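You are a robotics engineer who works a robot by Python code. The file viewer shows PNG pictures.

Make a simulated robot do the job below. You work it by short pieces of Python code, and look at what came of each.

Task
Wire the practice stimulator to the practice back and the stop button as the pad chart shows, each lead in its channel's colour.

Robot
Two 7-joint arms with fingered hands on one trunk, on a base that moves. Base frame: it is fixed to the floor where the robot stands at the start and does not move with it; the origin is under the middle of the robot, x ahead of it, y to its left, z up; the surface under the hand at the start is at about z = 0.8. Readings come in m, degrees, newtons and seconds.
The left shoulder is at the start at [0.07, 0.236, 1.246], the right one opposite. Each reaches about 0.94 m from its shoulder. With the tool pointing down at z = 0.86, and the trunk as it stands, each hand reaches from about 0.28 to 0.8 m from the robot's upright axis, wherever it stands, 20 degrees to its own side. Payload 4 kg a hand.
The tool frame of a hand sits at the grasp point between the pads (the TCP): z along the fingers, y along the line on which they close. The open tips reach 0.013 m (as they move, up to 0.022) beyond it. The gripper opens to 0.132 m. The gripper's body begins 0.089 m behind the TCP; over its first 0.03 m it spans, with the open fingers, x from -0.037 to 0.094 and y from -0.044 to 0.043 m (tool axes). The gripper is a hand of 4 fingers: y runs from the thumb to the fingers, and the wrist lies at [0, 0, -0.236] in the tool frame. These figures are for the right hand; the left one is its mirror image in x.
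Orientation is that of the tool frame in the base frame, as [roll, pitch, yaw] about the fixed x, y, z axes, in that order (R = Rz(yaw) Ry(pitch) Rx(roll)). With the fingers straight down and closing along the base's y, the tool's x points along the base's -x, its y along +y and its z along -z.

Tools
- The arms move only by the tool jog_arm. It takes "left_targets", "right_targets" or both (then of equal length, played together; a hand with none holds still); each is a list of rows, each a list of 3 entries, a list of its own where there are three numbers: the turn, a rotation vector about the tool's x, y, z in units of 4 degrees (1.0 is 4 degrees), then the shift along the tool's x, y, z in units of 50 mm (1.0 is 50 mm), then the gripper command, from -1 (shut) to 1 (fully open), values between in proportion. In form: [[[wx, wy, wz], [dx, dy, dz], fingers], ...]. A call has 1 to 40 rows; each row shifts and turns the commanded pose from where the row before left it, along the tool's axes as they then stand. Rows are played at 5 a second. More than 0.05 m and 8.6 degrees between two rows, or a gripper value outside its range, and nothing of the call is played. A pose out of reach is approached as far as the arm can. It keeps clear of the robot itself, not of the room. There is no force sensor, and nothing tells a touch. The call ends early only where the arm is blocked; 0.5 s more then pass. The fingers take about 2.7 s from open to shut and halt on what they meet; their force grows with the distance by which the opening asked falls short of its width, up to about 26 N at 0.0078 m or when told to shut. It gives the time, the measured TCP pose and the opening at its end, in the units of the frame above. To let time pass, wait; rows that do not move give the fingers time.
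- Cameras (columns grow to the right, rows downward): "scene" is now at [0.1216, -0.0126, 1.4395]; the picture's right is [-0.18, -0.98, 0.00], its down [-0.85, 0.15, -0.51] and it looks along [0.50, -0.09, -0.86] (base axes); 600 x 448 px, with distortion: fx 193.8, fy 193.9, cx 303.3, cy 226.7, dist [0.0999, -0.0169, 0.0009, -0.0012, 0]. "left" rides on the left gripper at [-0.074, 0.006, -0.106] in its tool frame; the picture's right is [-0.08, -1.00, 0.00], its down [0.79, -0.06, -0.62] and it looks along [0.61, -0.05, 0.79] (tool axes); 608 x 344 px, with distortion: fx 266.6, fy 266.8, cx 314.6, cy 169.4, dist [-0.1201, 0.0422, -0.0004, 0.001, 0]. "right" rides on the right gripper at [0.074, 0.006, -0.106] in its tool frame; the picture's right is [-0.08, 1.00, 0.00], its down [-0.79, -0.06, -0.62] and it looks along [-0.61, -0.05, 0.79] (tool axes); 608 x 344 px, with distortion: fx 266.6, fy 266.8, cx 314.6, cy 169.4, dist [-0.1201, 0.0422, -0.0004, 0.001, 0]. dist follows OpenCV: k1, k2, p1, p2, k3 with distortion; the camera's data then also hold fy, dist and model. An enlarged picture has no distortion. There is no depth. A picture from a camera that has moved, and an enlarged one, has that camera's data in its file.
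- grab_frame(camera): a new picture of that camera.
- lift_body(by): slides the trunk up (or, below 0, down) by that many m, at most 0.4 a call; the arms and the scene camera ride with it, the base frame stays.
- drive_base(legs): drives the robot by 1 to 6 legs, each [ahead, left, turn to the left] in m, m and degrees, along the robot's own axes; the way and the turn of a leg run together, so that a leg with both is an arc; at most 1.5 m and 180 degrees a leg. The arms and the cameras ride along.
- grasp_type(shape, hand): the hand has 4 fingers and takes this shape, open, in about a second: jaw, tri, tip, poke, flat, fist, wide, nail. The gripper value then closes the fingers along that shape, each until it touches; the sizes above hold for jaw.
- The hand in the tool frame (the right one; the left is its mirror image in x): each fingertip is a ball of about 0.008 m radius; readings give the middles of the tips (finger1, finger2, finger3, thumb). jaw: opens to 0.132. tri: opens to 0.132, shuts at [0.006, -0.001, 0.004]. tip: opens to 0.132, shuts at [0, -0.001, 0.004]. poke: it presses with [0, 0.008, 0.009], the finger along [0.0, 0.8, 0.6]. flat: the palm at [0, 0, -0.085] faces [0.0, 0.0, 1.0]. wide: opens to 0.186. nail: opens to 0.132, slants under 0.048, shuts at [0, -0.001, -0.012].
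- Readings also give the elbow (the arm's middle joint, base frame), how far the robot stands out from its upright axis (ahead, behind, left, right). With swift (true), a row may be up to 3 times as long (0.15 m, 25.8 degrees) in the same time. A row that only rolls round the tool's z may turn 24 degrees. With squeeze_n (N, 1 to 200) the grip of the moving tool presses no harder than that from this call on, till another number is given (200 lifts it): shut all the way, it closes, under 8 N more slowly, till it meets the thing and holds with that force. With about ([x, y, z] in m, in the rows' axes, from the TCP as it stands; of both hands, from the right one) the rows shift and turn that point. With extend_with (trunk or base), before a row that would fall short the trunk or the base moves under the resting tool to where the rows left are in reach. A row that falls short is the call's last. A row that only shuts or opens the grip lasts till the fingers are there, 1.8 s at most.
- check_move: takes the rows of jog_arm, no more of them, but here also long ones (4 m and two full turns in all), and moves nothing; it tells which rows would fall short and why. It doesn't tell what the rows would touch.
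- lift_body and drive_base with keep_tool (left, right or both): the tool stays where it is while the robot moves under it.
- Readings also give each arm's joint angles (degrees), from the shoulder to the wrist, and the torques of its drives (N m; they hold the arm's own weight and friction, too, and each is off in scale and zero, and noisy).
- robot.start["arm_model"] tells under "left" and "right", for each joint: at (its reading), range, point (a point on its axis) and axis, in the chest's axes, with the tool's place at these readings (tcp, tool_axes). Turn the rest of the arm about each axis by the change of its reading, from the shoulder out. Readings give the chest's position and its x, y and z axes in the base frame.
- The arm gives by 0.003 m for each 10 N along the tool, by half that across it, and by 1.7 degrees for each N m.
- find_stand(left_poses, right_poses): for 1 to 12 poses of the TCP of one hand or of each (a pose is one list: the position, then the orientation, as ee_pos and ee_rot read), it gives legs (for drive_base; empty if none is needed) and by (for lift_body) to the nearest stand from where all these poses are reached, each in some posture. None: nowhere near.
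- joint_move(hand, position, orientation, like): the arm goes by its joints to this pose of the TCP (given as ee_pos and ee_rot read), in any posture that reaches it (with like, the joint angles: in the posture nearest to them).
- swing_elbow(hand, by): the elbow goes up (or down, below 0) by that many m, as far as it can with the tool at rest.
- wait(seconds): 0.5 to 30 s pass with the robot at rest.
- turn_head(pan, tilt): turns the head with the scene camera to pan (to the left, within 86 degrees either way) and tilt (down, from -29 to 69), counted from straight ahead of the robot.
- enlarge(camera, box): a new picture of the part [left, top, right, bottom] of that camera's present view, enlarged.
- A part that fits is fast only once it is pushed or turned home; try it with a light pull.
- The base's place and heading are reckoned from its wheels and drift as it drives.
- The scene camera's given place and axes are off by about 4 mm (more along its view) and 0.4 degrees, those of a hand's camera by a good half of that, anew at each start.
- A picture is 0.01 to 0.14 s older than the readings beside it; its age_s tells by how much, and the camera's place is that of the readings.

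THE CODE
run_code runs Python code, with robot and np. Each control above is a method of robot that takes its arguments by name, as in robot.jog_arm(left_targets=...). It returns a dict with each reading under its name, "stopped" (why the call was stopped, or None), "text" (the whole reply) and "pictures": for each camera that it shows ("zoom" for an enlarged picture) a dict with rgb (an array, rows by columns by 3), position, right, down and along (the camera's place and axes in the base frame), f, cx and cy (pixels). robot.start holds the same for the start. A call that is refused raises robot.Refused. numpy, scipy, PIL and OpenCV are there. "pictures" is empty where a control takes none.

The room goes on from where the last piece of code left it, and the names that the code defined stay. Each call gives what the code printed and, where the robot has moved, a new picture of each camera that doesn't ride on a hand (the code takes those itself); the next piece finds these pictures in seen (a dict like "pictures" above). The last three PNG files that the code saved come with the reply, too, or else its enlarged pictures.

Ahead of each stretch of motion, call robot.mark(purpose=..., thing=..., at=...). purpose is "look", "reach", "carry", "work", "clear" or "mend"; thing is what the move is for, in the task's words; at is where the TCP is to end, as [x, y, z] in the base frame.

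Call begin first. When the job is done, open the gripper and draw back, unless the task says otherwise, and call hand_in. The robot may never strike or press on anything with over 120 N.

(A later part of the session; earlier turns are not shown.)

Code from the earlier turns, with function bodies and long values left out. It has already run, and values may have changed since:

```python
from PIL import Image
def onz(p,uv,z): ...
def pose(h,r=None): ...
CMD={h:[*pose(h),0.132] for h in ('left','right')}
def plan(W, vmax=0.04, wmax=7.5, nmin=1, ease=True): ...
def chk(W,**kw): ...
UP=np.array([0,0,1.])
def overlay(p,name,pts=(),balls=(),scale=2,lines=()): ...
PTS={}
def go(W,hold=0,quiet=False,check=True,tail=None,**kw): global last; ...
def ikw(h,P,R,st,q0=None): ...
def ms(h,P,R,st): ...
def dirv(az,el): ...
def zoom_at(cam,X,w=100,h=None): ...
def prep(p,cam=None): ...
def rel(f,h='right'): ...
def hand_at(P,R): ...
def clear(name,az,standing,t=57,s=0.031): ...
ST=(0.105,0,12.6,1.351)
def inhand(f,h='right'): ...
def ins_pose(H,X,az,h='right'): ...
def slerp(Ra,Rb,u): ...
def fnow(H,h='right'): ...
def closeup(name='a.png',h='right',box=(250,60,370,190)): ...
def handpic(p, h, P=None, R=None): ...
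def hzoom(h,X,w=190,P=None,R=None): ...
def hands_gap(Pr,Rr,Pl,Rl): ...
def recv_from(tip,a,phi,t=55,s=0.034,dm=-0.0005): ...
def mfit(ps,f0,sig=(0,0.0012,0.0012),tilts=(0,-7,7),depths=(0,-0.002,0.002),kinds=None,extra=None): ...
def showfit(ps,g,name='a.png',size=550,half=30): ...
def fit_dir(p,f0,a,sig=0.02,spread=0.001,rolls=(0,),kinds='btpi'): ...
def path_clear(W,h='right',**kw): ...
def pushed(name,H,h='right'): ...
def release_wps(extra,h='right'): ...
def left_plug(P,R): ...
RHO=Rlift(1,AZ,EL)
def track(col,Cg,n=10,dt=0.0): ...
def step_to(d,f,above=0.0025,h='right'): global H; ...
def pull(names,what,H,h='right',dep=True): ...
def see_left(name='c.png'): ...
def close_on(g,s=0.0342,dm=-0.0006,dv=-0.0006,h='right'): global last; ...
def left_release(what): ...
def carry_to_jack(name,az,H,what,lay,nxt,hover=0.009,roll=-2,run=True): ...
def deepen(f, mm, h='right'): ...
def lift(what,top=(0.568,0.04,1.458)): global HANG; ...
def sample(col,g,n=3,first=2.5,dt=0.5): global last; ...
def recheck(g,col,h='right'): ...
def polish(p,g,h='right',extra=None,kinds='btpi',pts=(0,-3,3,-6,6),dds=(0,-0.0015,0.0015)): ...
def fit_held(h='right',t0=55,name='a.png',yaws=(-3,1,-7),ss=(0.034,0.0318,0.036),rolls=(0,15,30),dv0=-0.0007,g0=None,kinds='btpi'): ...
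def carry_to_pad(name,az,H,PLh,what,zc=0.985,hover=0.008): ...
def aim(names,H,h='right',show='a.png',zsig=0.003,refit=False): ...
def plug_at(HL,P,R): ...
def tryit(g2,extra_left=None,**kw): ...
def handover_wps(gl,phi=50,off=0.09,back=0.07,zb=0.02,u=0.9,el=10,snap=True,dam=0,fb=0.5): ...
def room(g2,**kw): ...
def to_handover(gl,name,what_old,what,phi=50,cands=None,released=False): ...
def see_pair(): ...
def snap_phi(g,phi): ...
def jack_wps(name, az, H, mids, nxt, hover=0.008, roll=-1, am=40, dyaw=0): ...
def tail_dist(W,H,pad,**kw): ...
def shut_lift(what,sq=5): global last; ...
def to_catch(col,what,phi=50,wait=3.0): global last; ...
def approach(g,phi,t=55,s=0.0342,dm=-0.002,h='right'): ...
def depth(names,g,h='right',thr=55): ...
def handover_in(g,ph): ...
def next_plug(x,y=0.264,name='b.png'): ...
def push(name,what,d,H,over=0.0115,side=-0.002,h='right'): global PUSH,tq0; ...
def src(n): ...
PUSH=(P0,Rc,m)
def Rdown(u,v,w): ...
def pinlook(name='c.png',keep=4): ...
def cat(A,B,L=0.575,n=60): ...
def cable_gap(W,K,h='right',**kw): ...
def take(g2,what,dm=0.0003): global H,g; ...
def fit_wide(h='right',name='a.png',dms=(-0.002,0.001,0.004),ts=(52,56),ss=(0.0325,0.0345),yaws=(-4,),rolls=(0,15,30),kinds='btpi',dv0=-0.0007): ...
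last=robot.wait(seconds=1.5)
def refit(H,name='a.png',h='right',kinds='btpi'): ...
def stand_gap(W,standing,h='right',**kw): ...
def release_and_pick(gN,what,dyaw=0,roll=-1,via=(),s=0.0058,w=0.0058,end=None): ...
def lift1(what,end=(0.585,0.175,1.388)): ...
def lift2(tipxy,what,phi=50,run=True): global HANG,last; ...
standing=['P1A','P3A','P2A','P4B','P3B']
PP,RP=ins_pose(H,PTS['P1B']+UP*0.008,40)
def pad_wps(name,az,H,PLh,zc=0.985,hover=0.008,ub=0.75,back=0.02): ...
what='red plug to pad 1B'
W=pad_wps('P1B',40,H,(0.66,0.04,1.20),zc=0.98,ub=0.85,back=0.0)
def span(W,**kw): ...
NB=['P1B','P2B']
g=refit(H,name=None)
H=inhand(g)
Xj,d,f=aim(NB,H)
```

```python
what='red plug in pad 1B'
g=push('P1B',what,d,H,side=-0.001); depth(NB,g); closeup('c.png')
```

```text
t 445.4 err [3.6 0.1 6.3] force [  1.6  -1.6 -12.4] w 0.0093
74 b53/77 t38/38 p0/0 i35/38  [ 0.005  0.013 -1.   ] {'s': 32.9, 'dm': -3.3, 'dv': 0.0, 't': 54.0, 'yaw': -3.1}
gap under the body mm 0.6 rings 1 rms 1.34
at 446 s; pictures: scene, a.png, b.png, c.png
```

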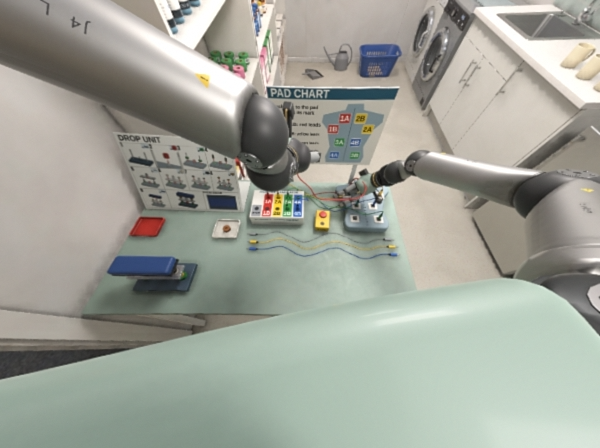

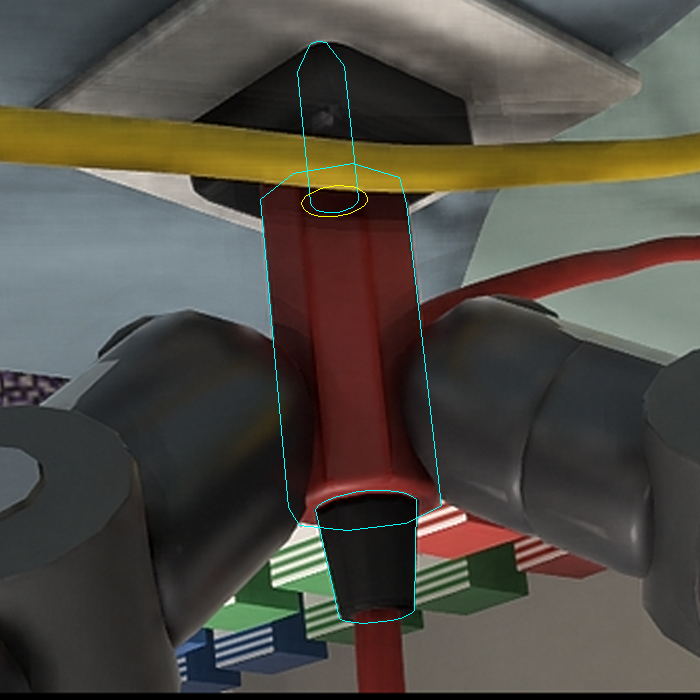

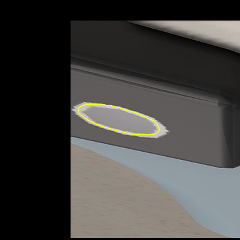

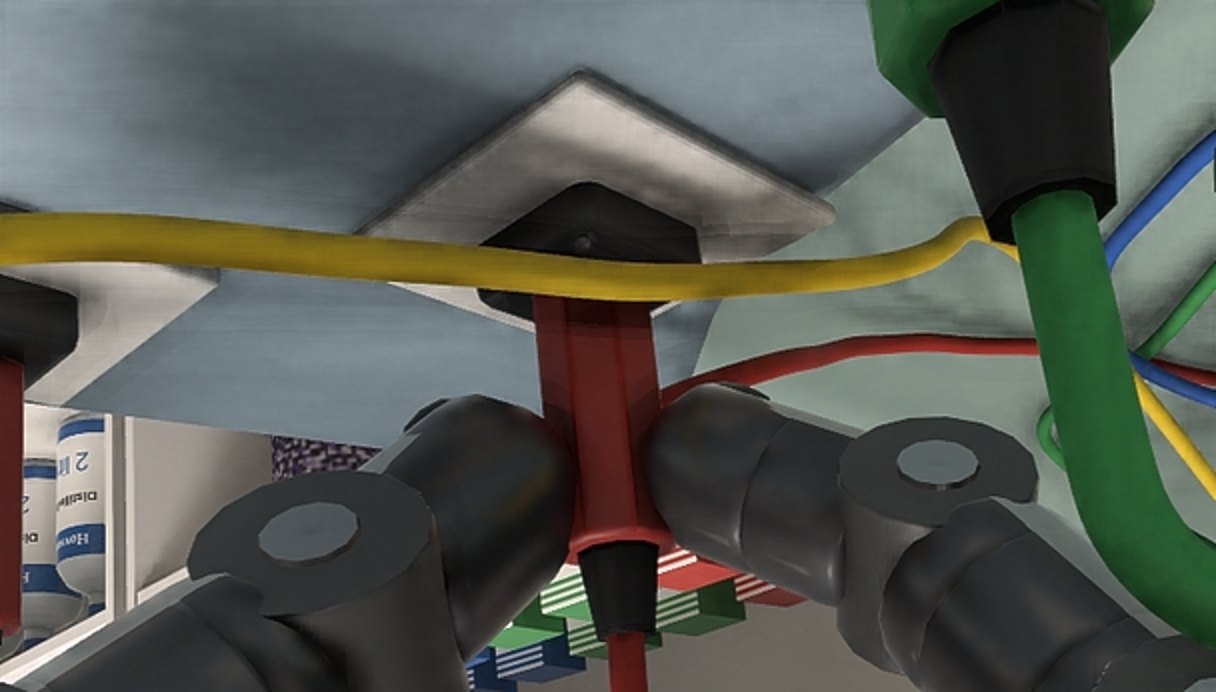

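```python
def pull(names,what,H,h='right',dep=True,up=0.0035):
    P0,Rc,m=PUSH; w=P0-UP*(0.014-up)
    robot.mark(purpose='work',thing='light pull on the '+what,at=w.tolist())
    go({h:[(w,Rc,0)]},vmax=0.006,ease=False,quiet=True); g=pushed(names[0],H,h)
    if dep: depth(names,g,h)
    return g
g=pull(NB,what,H,up=0.003); closeup('b.png')
gl=see_left(); HLk=inhand(gl,'left')
```

```text
t 446.8 err [ 2.3 -0.3 -5.5] force [-0.9 -1.6  8.4] w 0.0082
78 b55/69 t38/38 p0/0 i31/39  [-0.033 -0.033 -0.999] {'s': 34.9, 'dm': -4.1, 'dv': 0.6, 't': 51.5, 'yaw': -3.2}
gap under the body mm 0.3 rings 1 rms 0.56
left plug 63 b60/66 t13/13 p0/0 i30/31  tip (tool) [-3.2 -1.5 -1.9] a (tool) [-1.     0.008 -0.002]
at 447 s; pictures: scene, a.png, b.png, c.png
```

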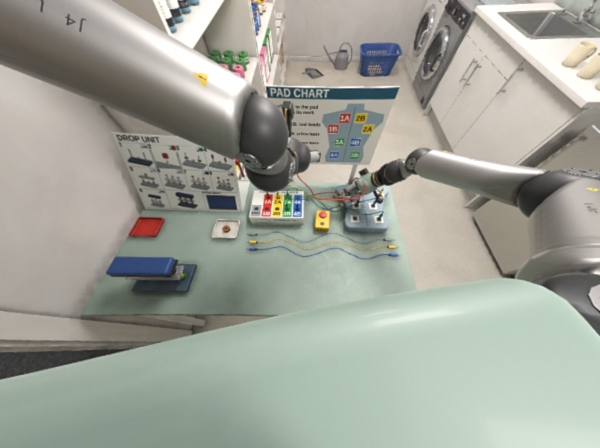

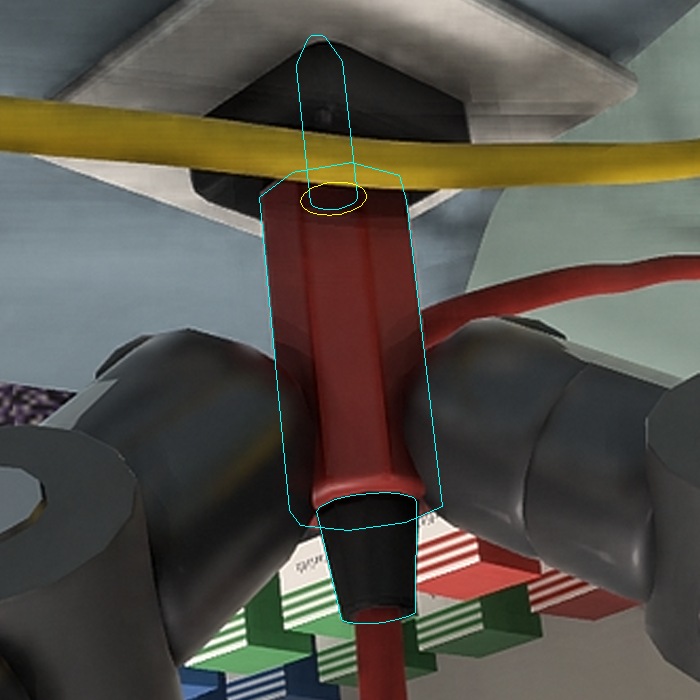

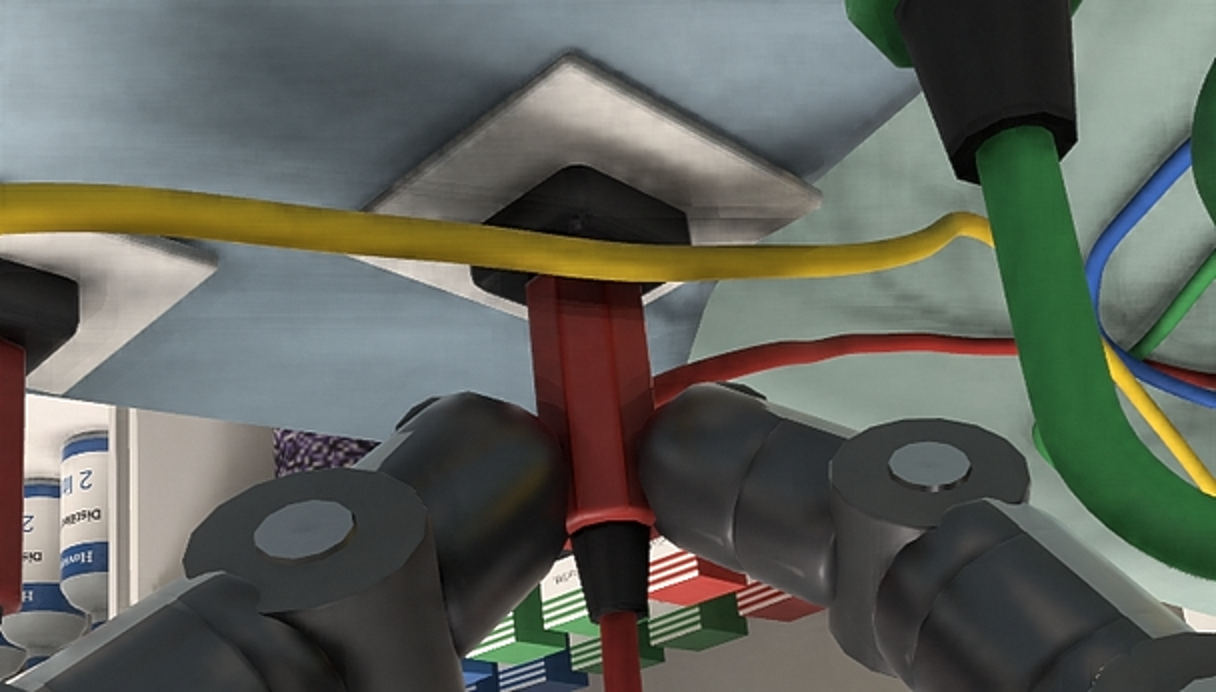

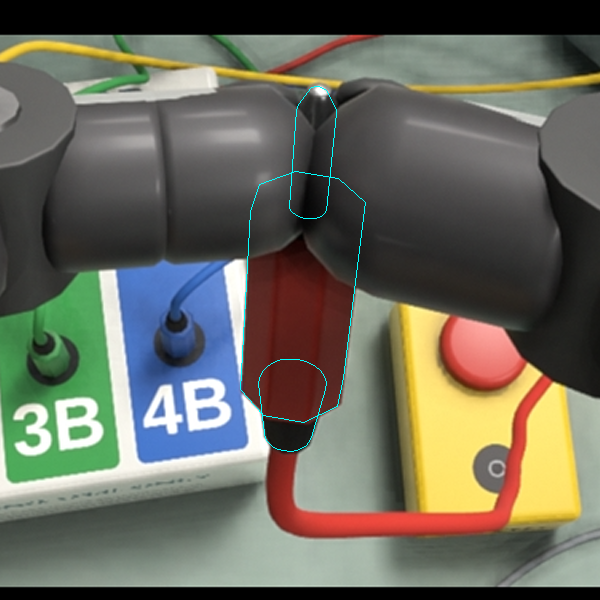

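```python
A=PTS['P1B']+[-0.01,0.015,0.06]; B=gl['tail']-gl['a']*0.02
K=cat(A,B,L=0.52)
ps=prep(zoom_at('scene',np.array([0.72,-0.08,0.93]),170)); overlay(ps,'a.png',pts=list(K[::4]))
rw,rest,ph,Pr=handover_wps(gl,45,zb=0.0,dam=-25); print(ph)
for P,R,w in rw+rest: print(P.round(3),R[:,2].round(2),R[:,1].round(2))
print(cable_gap({'right':rw+rest},K))
pp,rr=plan({'right':rw+rest})[1]['right']
print([int(1000*min((np.hypot(np.linalg.norm(X[:,:2]-PTS[n][:2],axis=1),np.maximum(0,X[:,2]-PTS[n][2]-0.055))-r-0.003).min() for n in standing)) for X,r in (hand_at(P,R) for P,R in zip(pp,rr))])
```

```text
68.6455129120031
[ 0.817 -0.165  0.878] [ 0.34  0.48 -0.81] [-0.76  0.64  0.06]
[ 0.816 -0.167  0.88 ] [ 0.34  0.48 -0.81] [-0.76  0.64  0.06]
[ 0.79  -0.202  0.931] [ 0.34  0.48 -0.81] [-0.76  0.64  0.06]
[ 0.683 -0.14   1.031] [-0.01  0.99  0.14] [ 0.1  -0.14  0.98]
[ 0.608 -0.023  1.16 ] [0.51 0.52 0.68] [ 0.85 -0.39 -0.35]
[0.63  0.015 1.171] [0.61 0.47 0.65] [ 0.8  -0.31 -0.52]
[8, 9, 21, 47, 57, 66, 72, 77, 82, 88, 93, 99, 105, 111, 116, 120, 124, 130, 137, 141, 138, 137, 132, 128, 124, 120, 116, 111, 107, 102, 96, 90, 82, 74, 66, 55, 40, 35]
[13, 14, 21, 19, 25, 33, 36, 39, 45, 50, 56, 60, 61, 61, 63, 67, 68, 63, 55, 49, 43, 38, 33, 29, 28, 32, 39, 50, 65, 82, 102, 124, 147, 170, 195, 218, 233, 241]
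at 447 s; pictures: a.png
```

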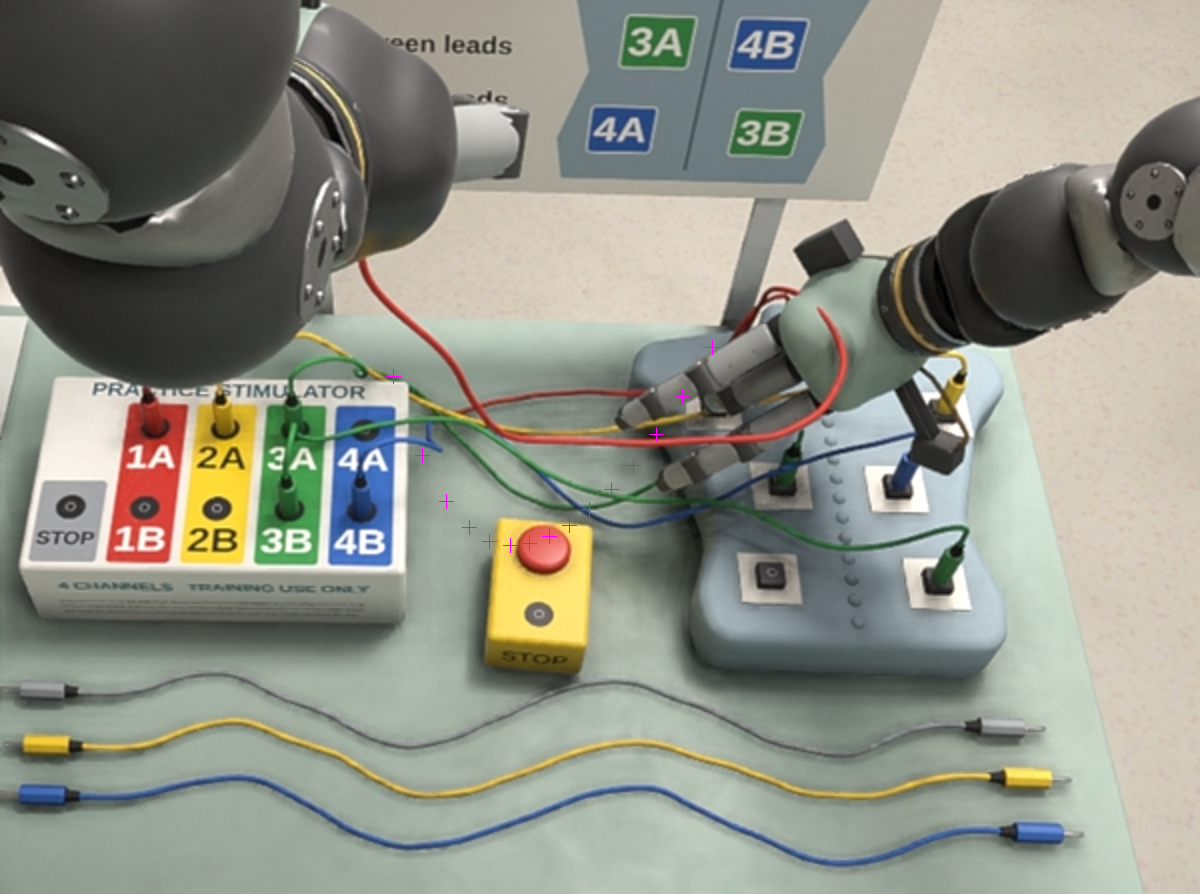

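```python
pl=handpic(robot.grab_frame(camera='left')['pictures']['left'],'left'); Image.fromarray(pl['rgb']).resize((1216,688),Image.LANCZOS).save('a.png')
pr=handpic(robot.grab_frame(camera='right')['pictures']['right'],'right'); Image.fromarray(pr['rgb']).resize((1216,688),Image.LANCZOS).save('b.png')
ps=prep(zoom_at('scene',np.array([0.77,-0.15,0.95]),100)); overlay(ps,'c.png')
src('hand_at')
```

```text
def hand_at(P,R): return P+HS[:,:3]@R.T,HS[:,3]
at 447 s; pictures: a.png, b.png, c.png
```

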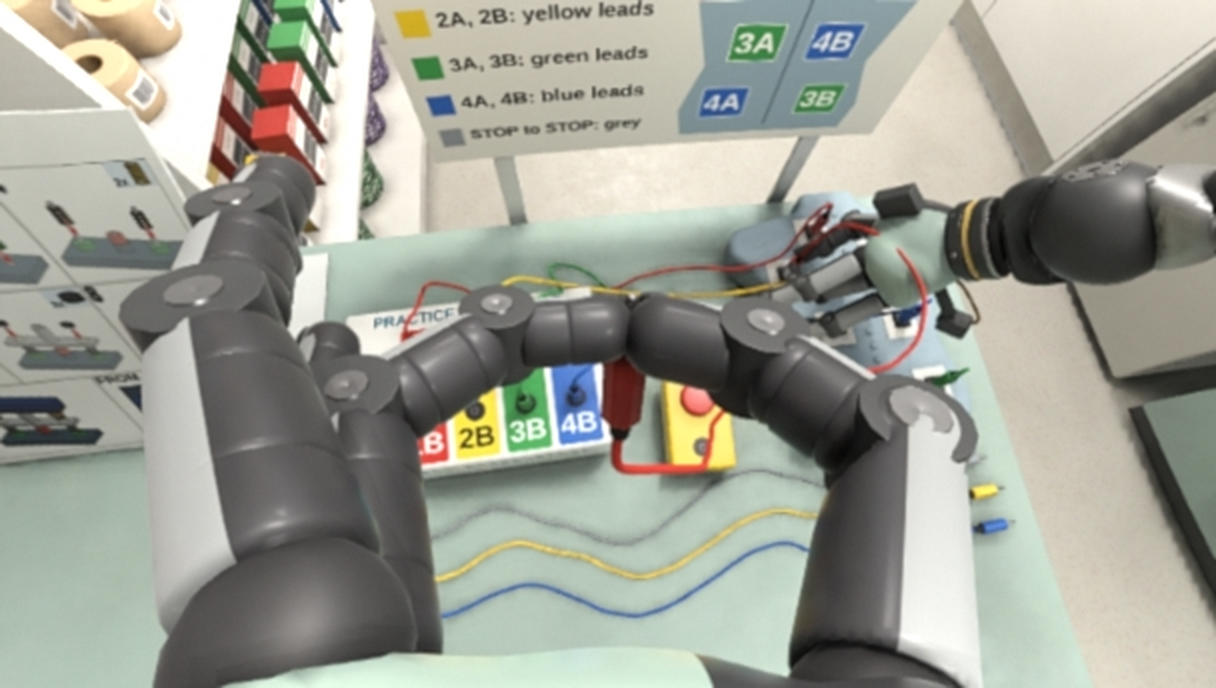

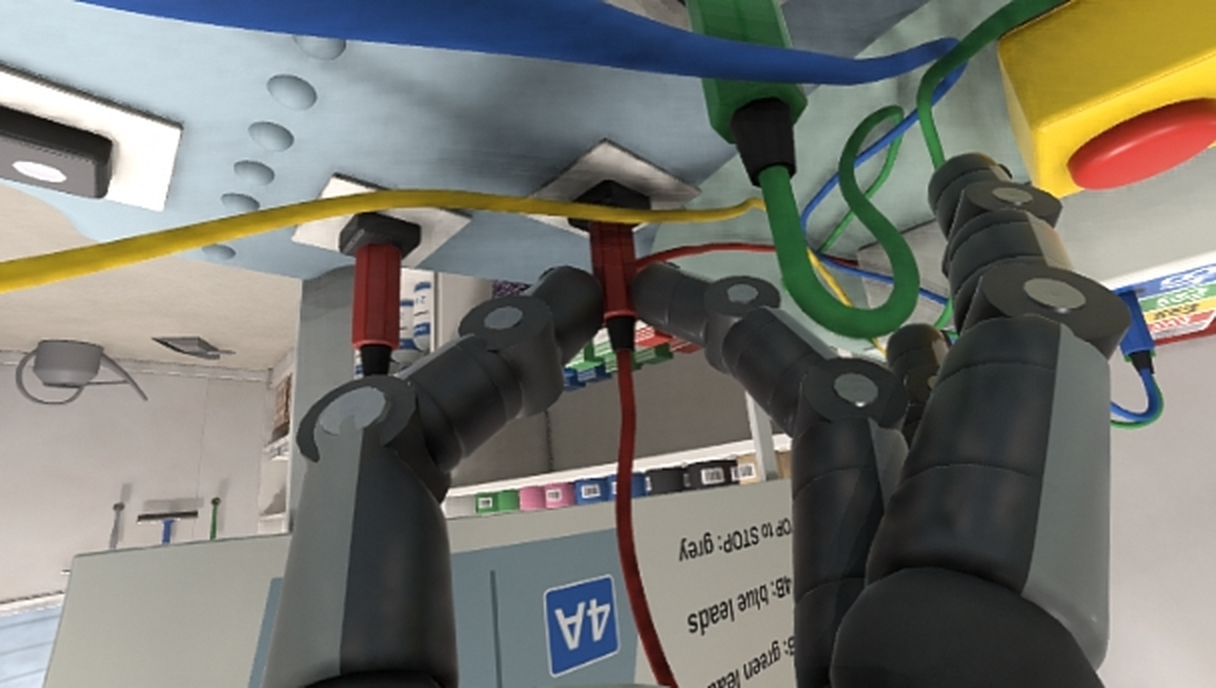

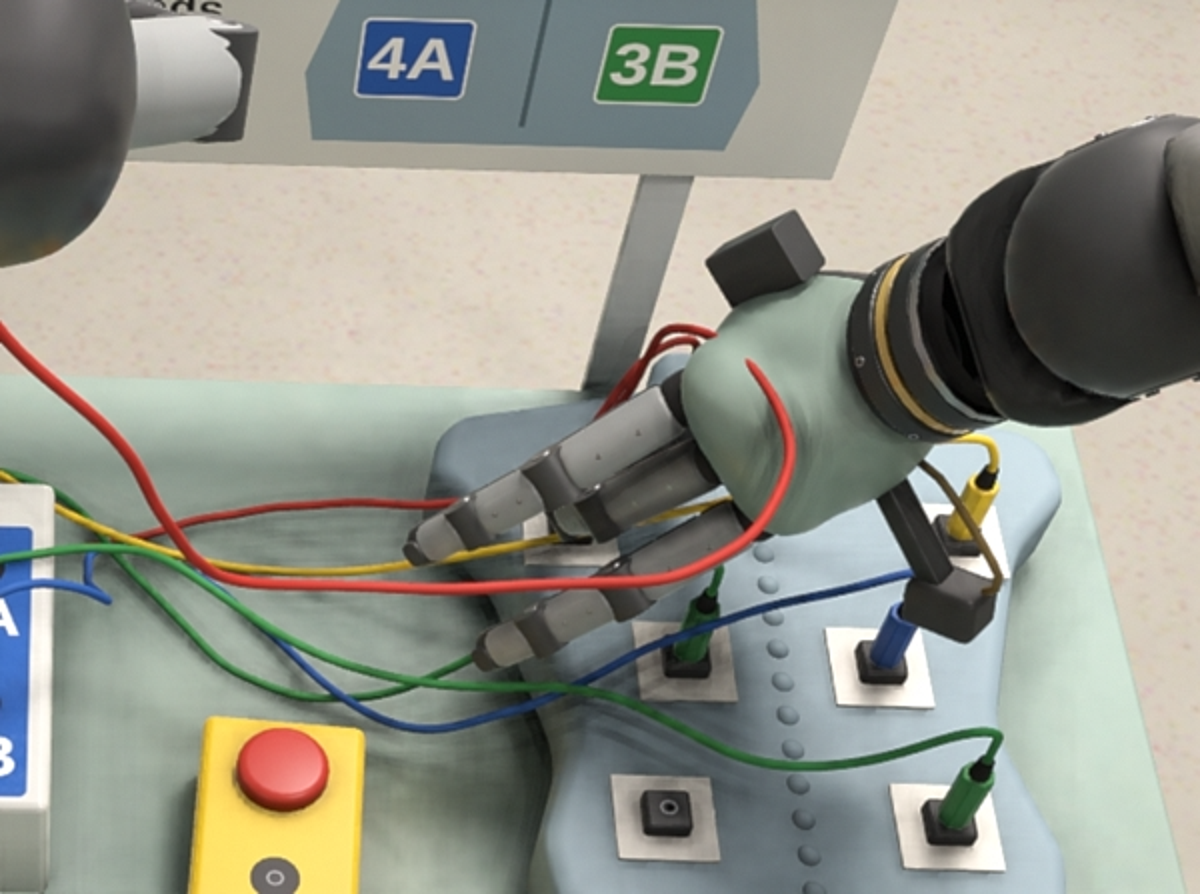

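```python
P0,Rc,m=PUSH
rw=release_wps([(P0-m*0.105+UP*0.058,Rc,0.024),(P0-m*0.15+UP*0.07+[-0.02,0.01,0],Rc,0.024)])
W={'right':rw}; pp,rr=plan(W,vmax=0.025)[1]['right']
print([int(1000*min((np.hypot(np.linalg.norm(X[:,:2]-PTS[n][:2],axis=1),np.maximum(0,X[:,2]-PTS[n][2]-0.06))-r-0.003).min() for n in standing)) for X,r in (hand_at(P,R) for P,R in zip(pp,rr))], rw[-1][0])
robot.mark(purpose='clear',thing=what,at=rw[-1][0].tolist())
go(W,vmax=0.025,quiet=True); pinlook()
overlay(prep(zoom_at('scene',np.array([0.72,-0.12,0.93]),170)),'a.png')
overlay(hzoom('right',PTS['P1B']+UP*0.015,130),'b.png')
```

```text
[10, 11, 19, 20, 15, 15, 28, 28, 36, 42, 39] [ 0.6961 -0.266   0.9614]
left tips [[-0.3, 5.9, -11.0], [0.1, -7.9, -13.4]]
at 451 s; pictures: scene, c.png, a.png, b.png
```

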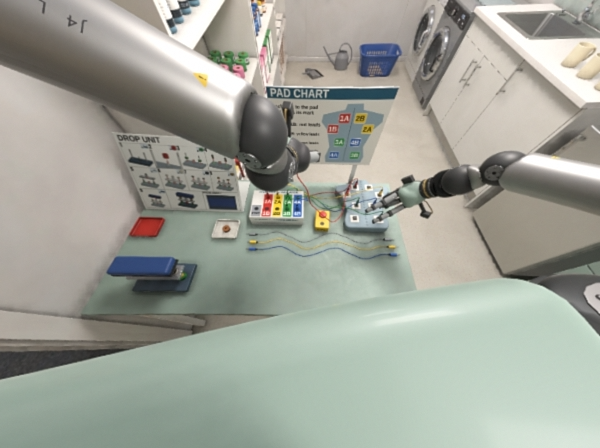

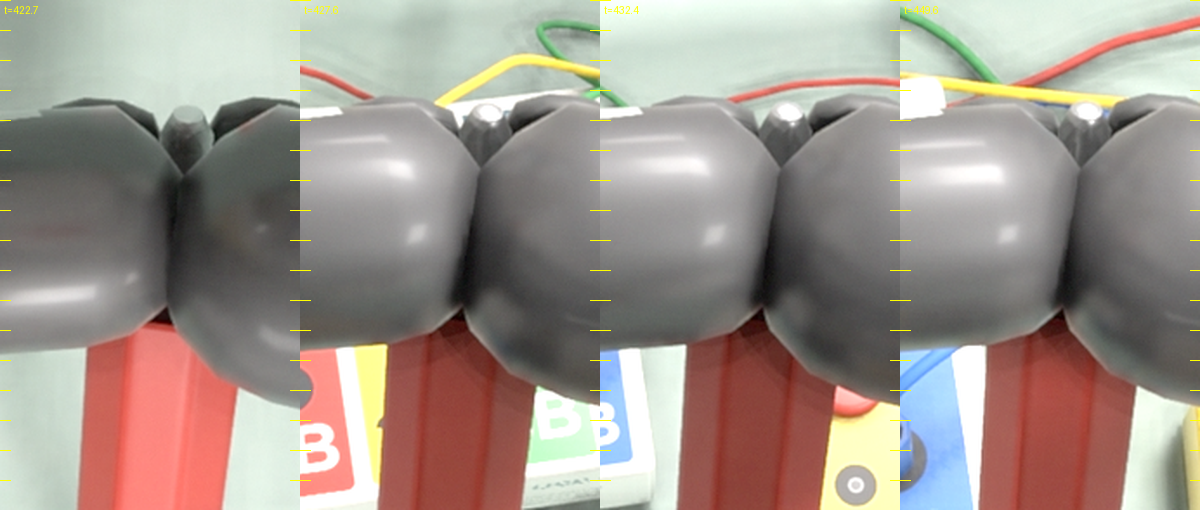

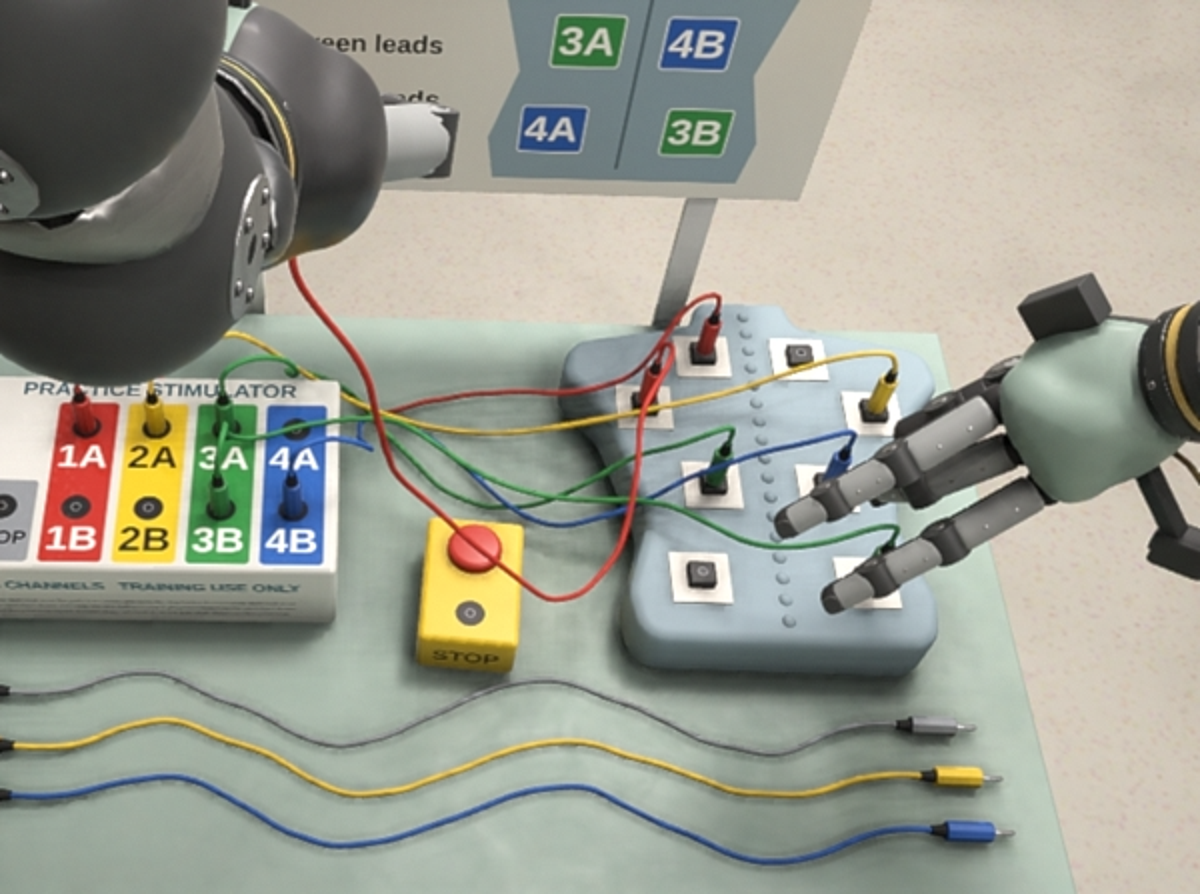

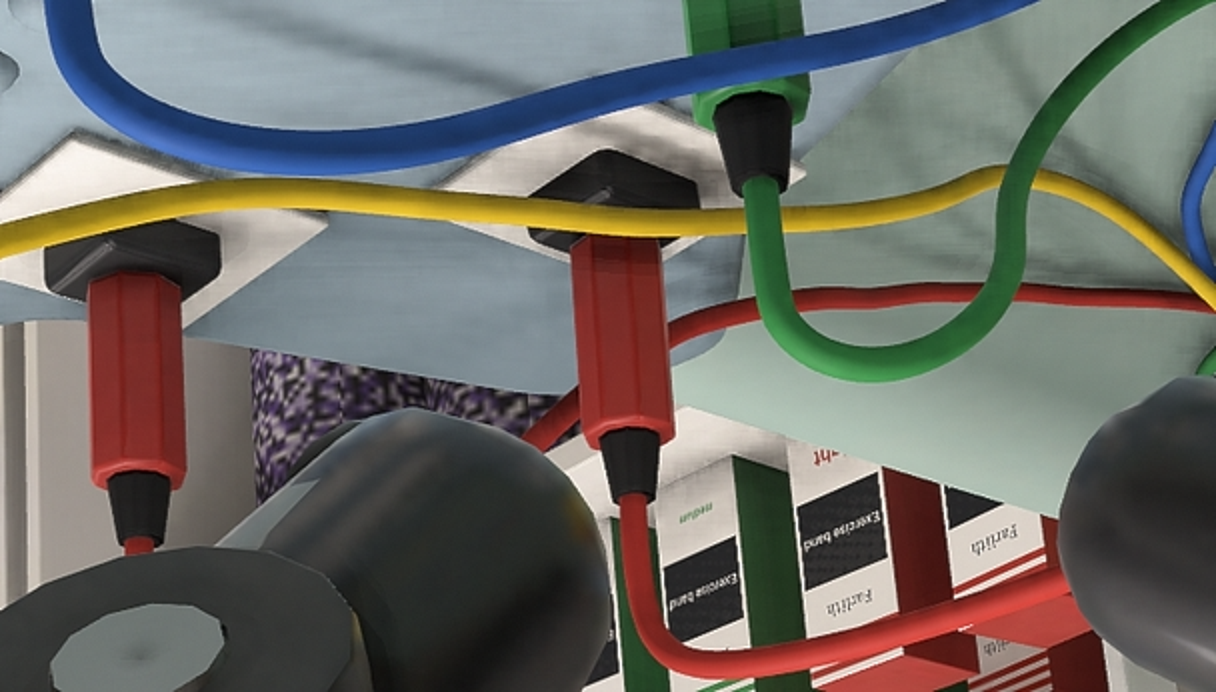

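```python
ps=prep(zoom_at('scene',np.array([0.72,-0.12,0.93]),170))
pts=[((670,345),0.91),((640,450),0.905),((625,540),0.89),((560,598),0.89),((480,545),0.93),((395,470),0.99),((365,380),1.05),((295,265),1.11)]
Kp=np.array([onz(ps,(u/2,v/2),z) for (u,v),z in pts]+[gl['tail']-gl['a']*0.02]); print(Kp.round(3), np.linalg.norm(np.diff(Kp,axis=0),axis=1).sum())
K=np.vstack([np.linspace(a,b,8) for a,b in zip(Kp[:-1],Kp[1:])])
for phi in (25,68):
    rw,rest,ph,Pr=handover_wps(gl,phi,zb=0.0,dam=-25); rest[0]=(rest[0][0]+[-0.06,0,0.01],)+tuple(rest[0][1:])
    print(ph); path_clear({'right':rest}); print(cable_gap({'right':rest},K))
    rows=plan({'right':rest})[0]['right_targets']; print(robot.check_move(right_targets=rows+[[[0,0,0],[-0.15,0,0.1],rows[-1][2]]]*min(3,40-len(rows)))['text'][:150])
    Pr2,Rr2,m_=recv_from(gl['tip'],gl['a'],ph,55.5,0.0345,-0.001); print('gap at grip',hands_gap(Pr2,Rr2,*CMD['left'][:2]), ikw('right',Pr2,Rr2,ST,q0=[12,33,-73,119,68,13,129]))
```

```text
[[ 0.814 -0.164  0.91 ]
 [ 0.737 -0.141  0.905]
 [ 0.683 -0.132  0.89 ]
 [ 0.642 -0.093  0.89 ]
 [ 0.648 -0.045  0.93 ]
 [ 0.65   0.003  0.99 ]
 [ 0.656  0.019  1.05 ]
 [ 0.667  0.051  1.11 ]
 [ 0.624  0.047  1.145]] 0.5197498789708919
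21.164564126694827
max x 0.717 min z 0.921 hands gap 16 rows 33
[114, 120, 117, 116, 114, 111, 108, 107, 107, 109, 111, 114, 116, 116, 116, 114, 113, 112, 110, 107, 105, 105, 100, 89, 80, 73, 69, 66, 65, 64, 60, 42, 35]
every row is in reach
right fingertips at the last pose, as now bent (base frame): [[0.654, -0.062, 1.151], [0.649, 0.024, 1.165], [0.67, -0.042, 1.11
gap at grip (16, [0.0, -17.0, 3.0], [-0.0, 18.0, 1.0]) (array([ -0.8491,  15.1425, -52.7182, 116.1194,  53.3522,  12.0313, 103.5393]), np.float64(3.8651771641297364e-13))
68.6455129120031
max x 0.718 min z 0.875 hands gap 16 rows 34
[115, 121, 120, 119, 116, 113, 112, 111, 111, 112, 114, 117, 116, 114, 113, 114, 116, 118, 120, 114, 110, 107, 107, 107, 106, 106, 100, 91, 83, 74, 66, 55, 40, 34]
every row is in reach
right fingertips at the last pose, as now bent (base frame): [[0.715, -0.017, 1.119], [0.659, 0.035, 1.16], [0.713, 0.021, 1.094
gap at grip (19, [0.0, -17.0, 3.0], [-0.0, 14.0, 5.0]) (array([  0.3082,  26.0483, -43.3641, 108.7401,  33.4363,  30.9   , 153.4624]), np.float64(3.08736072845889e-13))
at 451 s; pictures: scene, 1228_zoom.png
```

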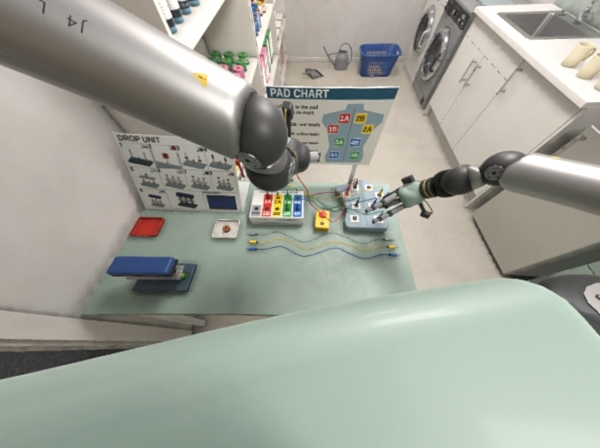

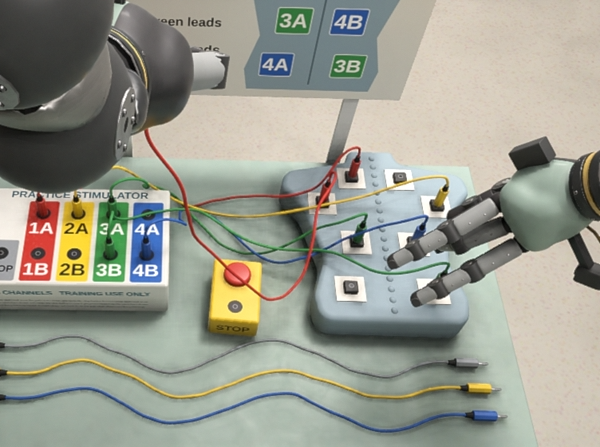

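```python
rw,rest,ph,Pr=handover_wps(gl,25,zb=0.0,dam=-25); rest[0]=(rest[0][0]+[-0.06,0,0.01],)+tuple(rest[0][1:])
robot.mark(purpose='reach',thing='other plug of the red lead',at=Pr.tolist())
go({'right':rest},quiet=True); print('t',last['t'],'phi',round(ph),last['right_joint angles'],last['right_elbow'])
g=see_pair()
```

```text
t 458.4 phi 21 [6.8, 22.5, -66.7, 120.0, 68.6, 8.9, 104.3] [0.2943, -0.3066, 1.0227]
72 ['63/88', '62/90'] [[0.0, 0.0], [-0.2, -0.3]] vs left cam [-1.6  0.  -1.8] [ 0.53  -0.08   0.844] {'s': 33.7, 'dm': -24.2, 'dv': 2.4, 't': 56.3, 'yaw': -0.3}
at 458 s; pictures: scene, a.png
```

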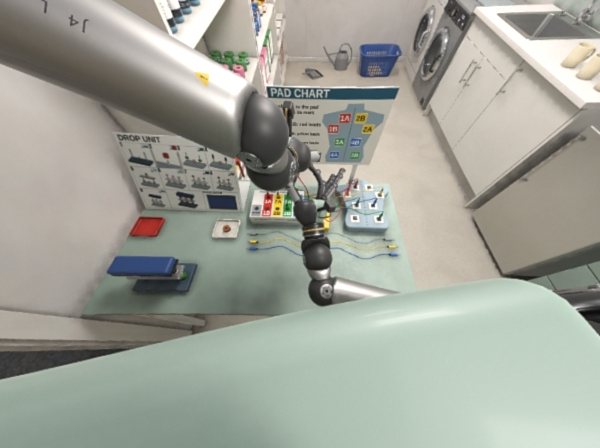

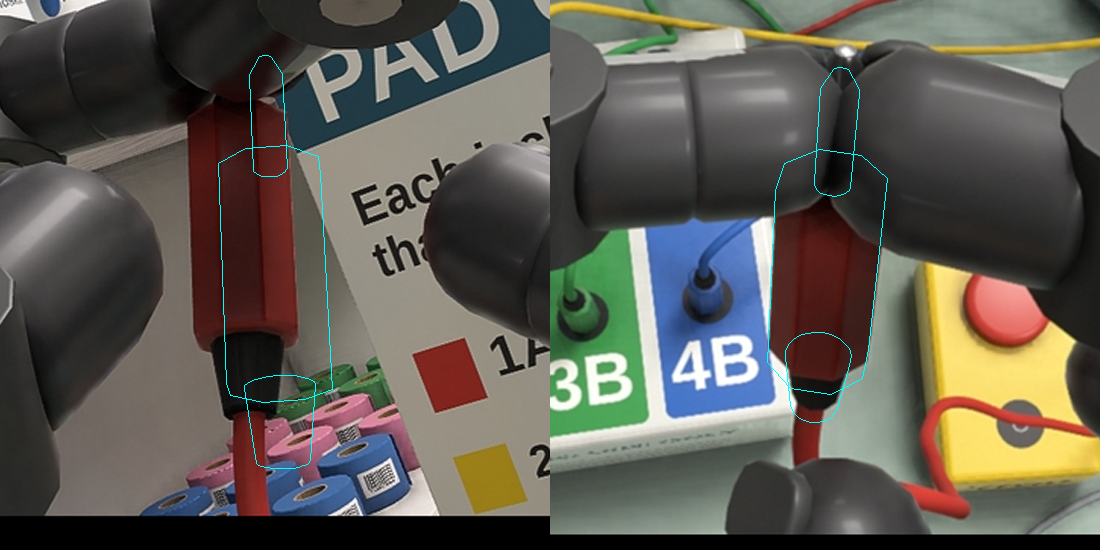

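```python
def see_pair(offs=(-0.004,0,0.004)):
    g0=fnow(HLk,'left'); p=hzoom('right',g0['C'],170); pl=hzoom('left',g0['C'],190); out=[]
    for du in offs:
        for dv in offs:
            f0=dict(g0,C=g0['C']+p['right']*du+p['down']*dv)
            try: out.append(fit_dir(p,f0,g0['a'],0.03,spread=0.0015,kinds='bti'))
            except Exception as e: pass
    g1=max(out,key=lambda g:g['score']); print('one cam',round(g1['score']),end=' '); rel(g1)
    g=mfit([p,pl],g1,sig=(0,0.003,0.003),tilts=(0,),depths=(0,-0.002,0.002),kinds=['bti','bti'])
    print(round(g['score']),g['n'],g['shmm'],'vs left cam',((g['C']-g0['C'])*1000).round(1),g['a'].round(3),end=' '); rel(g); showfit([p,pl],g); return g
g=see_pair()
```

```text
one cam 106 {'s': 38.5, 'dm': -23.1, 'dv': 5.7, 't': 55.4, 'yaw': -0.4}
155 ['145/175', '68/98'] [[-0.0, -0.0], [1.8, -0.4]] vs left cam [-0.9  2.   4.1] [ 0.509 -0.092  0.856] {'s': 38.3, 'dm': -23.3, 'dv': 5.7, 't': 54.8, 'yaw': -0.3}
at 458 s; pictures: a.png
```

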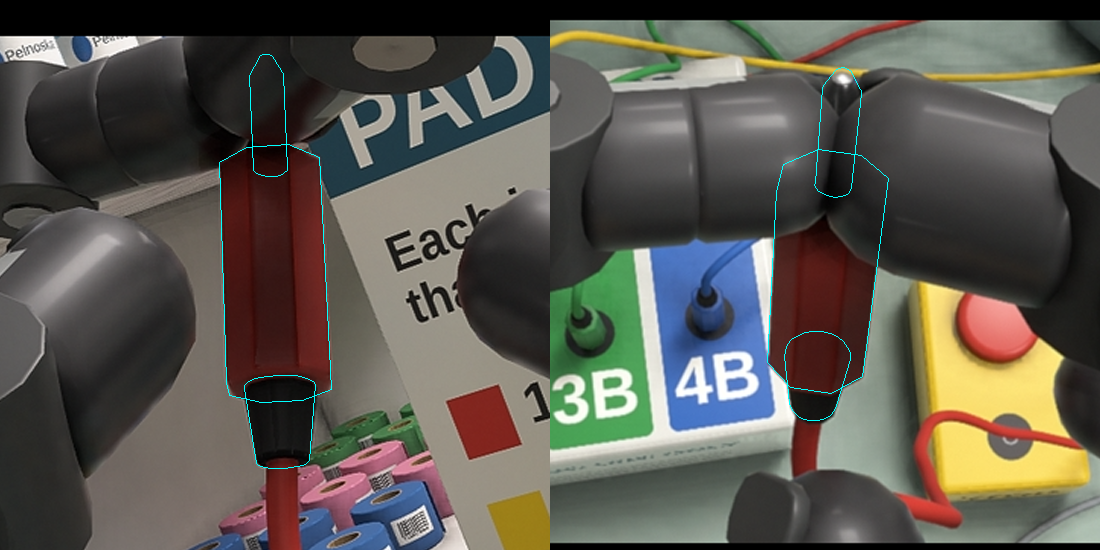

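```python
robot.mark(purpose='reach',thing='other plug of the red lead',at=(g['tip']-g['a']*0.0345).tolist())
g1,g2=handover_in(g,ph)
```

```text
one cam 31 b45/56 t6/12 p0/0 i18/20  {'s': 34.8, 'dm': -2.5, 'dv': -3.9, 't': 55.6, 'yaw': 0.0}
two cams 88 ['66/89', '109/110'] [[-0.0, -0.0], [0.1, 1.6]] {'s': 34.7, 'dm': -2.2, 'dv': -3.9, 't': 56.5, 'yaw': 0.0}
at 459 s; pictures: scene, a.png
```

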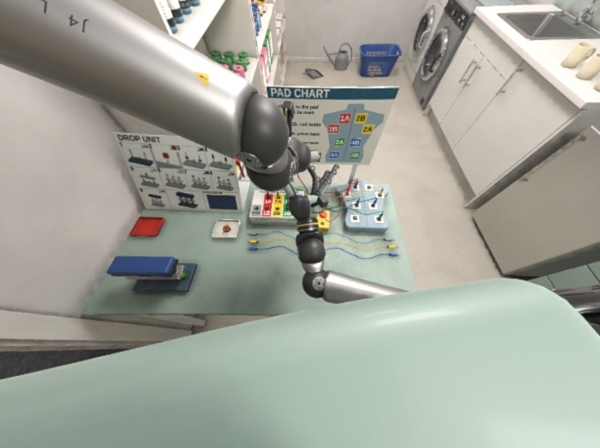

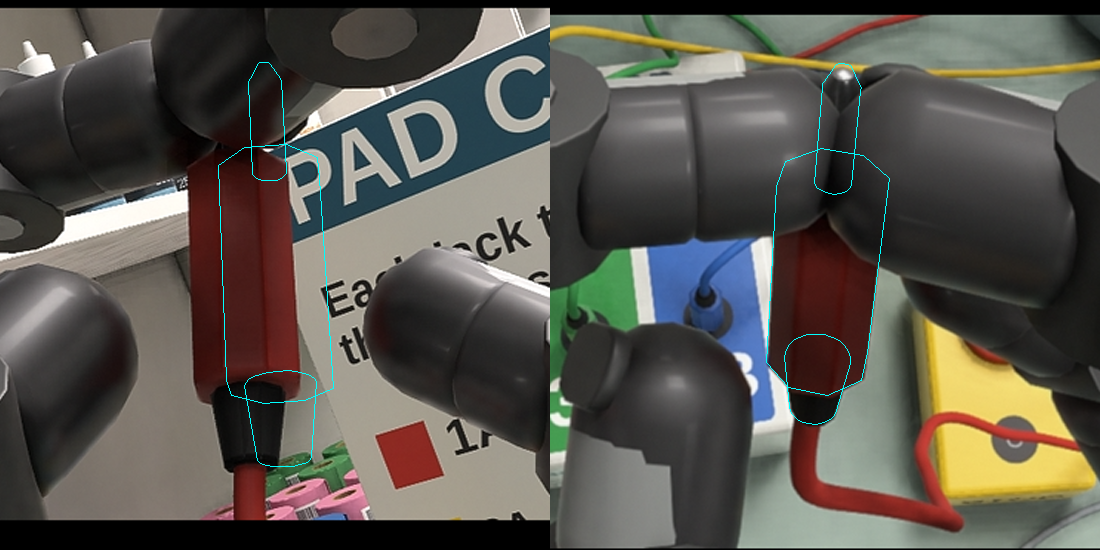

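```python
def handover_in(g,ph,dm=-0.001):
    Pr,Rr,m_=recv_from(g['tip'],g['a'],ph,55.5,0.0345,dm)
    Pr=Pr-Rr[:,1]*0.0006; P,R=pose('right'); Pc,Rc,w=CMD['right']; Pr=Pr+(Pc-P); Rr=(Rc@R.T)@Rr
    go({'right':[(Pr-m_*0.012,Rr,w),(Pr,Rr,w)]},vmax=0.011,quiet=True); return see_pair()
g2=see_pair()
```

```text
one cam 103 {'s': 34.0, 'dm': -1.5, 'dv': -0.4, 't': 55.4, 'yaw': 0.0}
116 ['157/176', '32/71'] [[-0.0, -0.0], [-1.4, -1.0]] vs left cam [-0.7  2.7  3.1] [ 0.5  -0.1   0.86] {'s': 34.1, 'dm': -1.7, 'dv': -0.4, 't': 54.7, 'yaw': 0.1}
at 459 s; pictures: a.png
```

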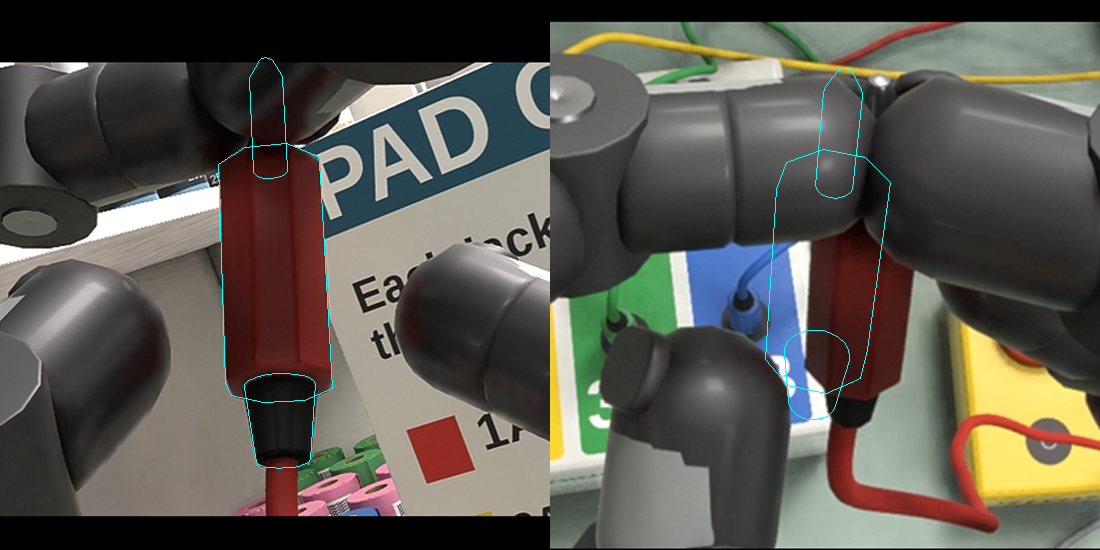

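```python
def take(g2,what,dm=-0.0005):
    global g,H
    close_on(g2,s=0.0342,dm=dm)
    assert 0.0065<last['right_grip_width']<0.011
    left_release(what); ga=fit_wide(dms=(-0.002,0.0,0.002),yaws=(-2.5,),dv0=-0.0003,ts=(52,56),ss=(0.033,0.0345),name='a.png'); gb=fit_wide(dms=(0.0015,0.003),yaws=(-2,),dv0=-0.002,ts=(53,57),ss=(0.033,0.0345),name='c.png')
    g=max((ga,gb),key=lambda g:g['score']); H=inhand(g)
take(g2,'other plug of the red lead',dm=-0.0006)
tipN,tailN=next_plug(0.545)
standing=['J1A','J2A','J3A','J4B','J3B']
for az in (5,20,35,50,65,80): print(az,np.round(clear('J1B',az,standing,t=55,s=0.034)))
```

```text
shift [ 0.8  0.7 -0.5]
t 461.3 w 0.0077
[(53, 42.6), (51, 42.6), (50, 48.1), (49, 48.2)] b16/28 t18/21 p38/47 i43/50  {'s': 32.0, 'dm': 0.4, 'dv': -0.5, 't': 42.6, 'yaw': -2.0}
[(112, 57.5), (112, 57.5), (111, 57.5), (110, 55.4)] b80/87 t37/37 p33/41 i28/36  {'s': 33.4, 'dm': 1.2, 'dv': -2.1, 't': 57.5, 'yaw': -1.9}
next 55 b59/59 t13/13 p0/0 i0/0  [0.5475 0.2642 0.8052] [-0.003  1.    -0.   ]
5 [20.  4. 10.]
20 [24. 15. 31.]
35 [32. 24. 50.]
50 [29. 20. 61.]
65 [29. 21. 62.]
80 [36. 29. 62.]
at 464 s; pictures: scene, a.png, c.png, b.png
```

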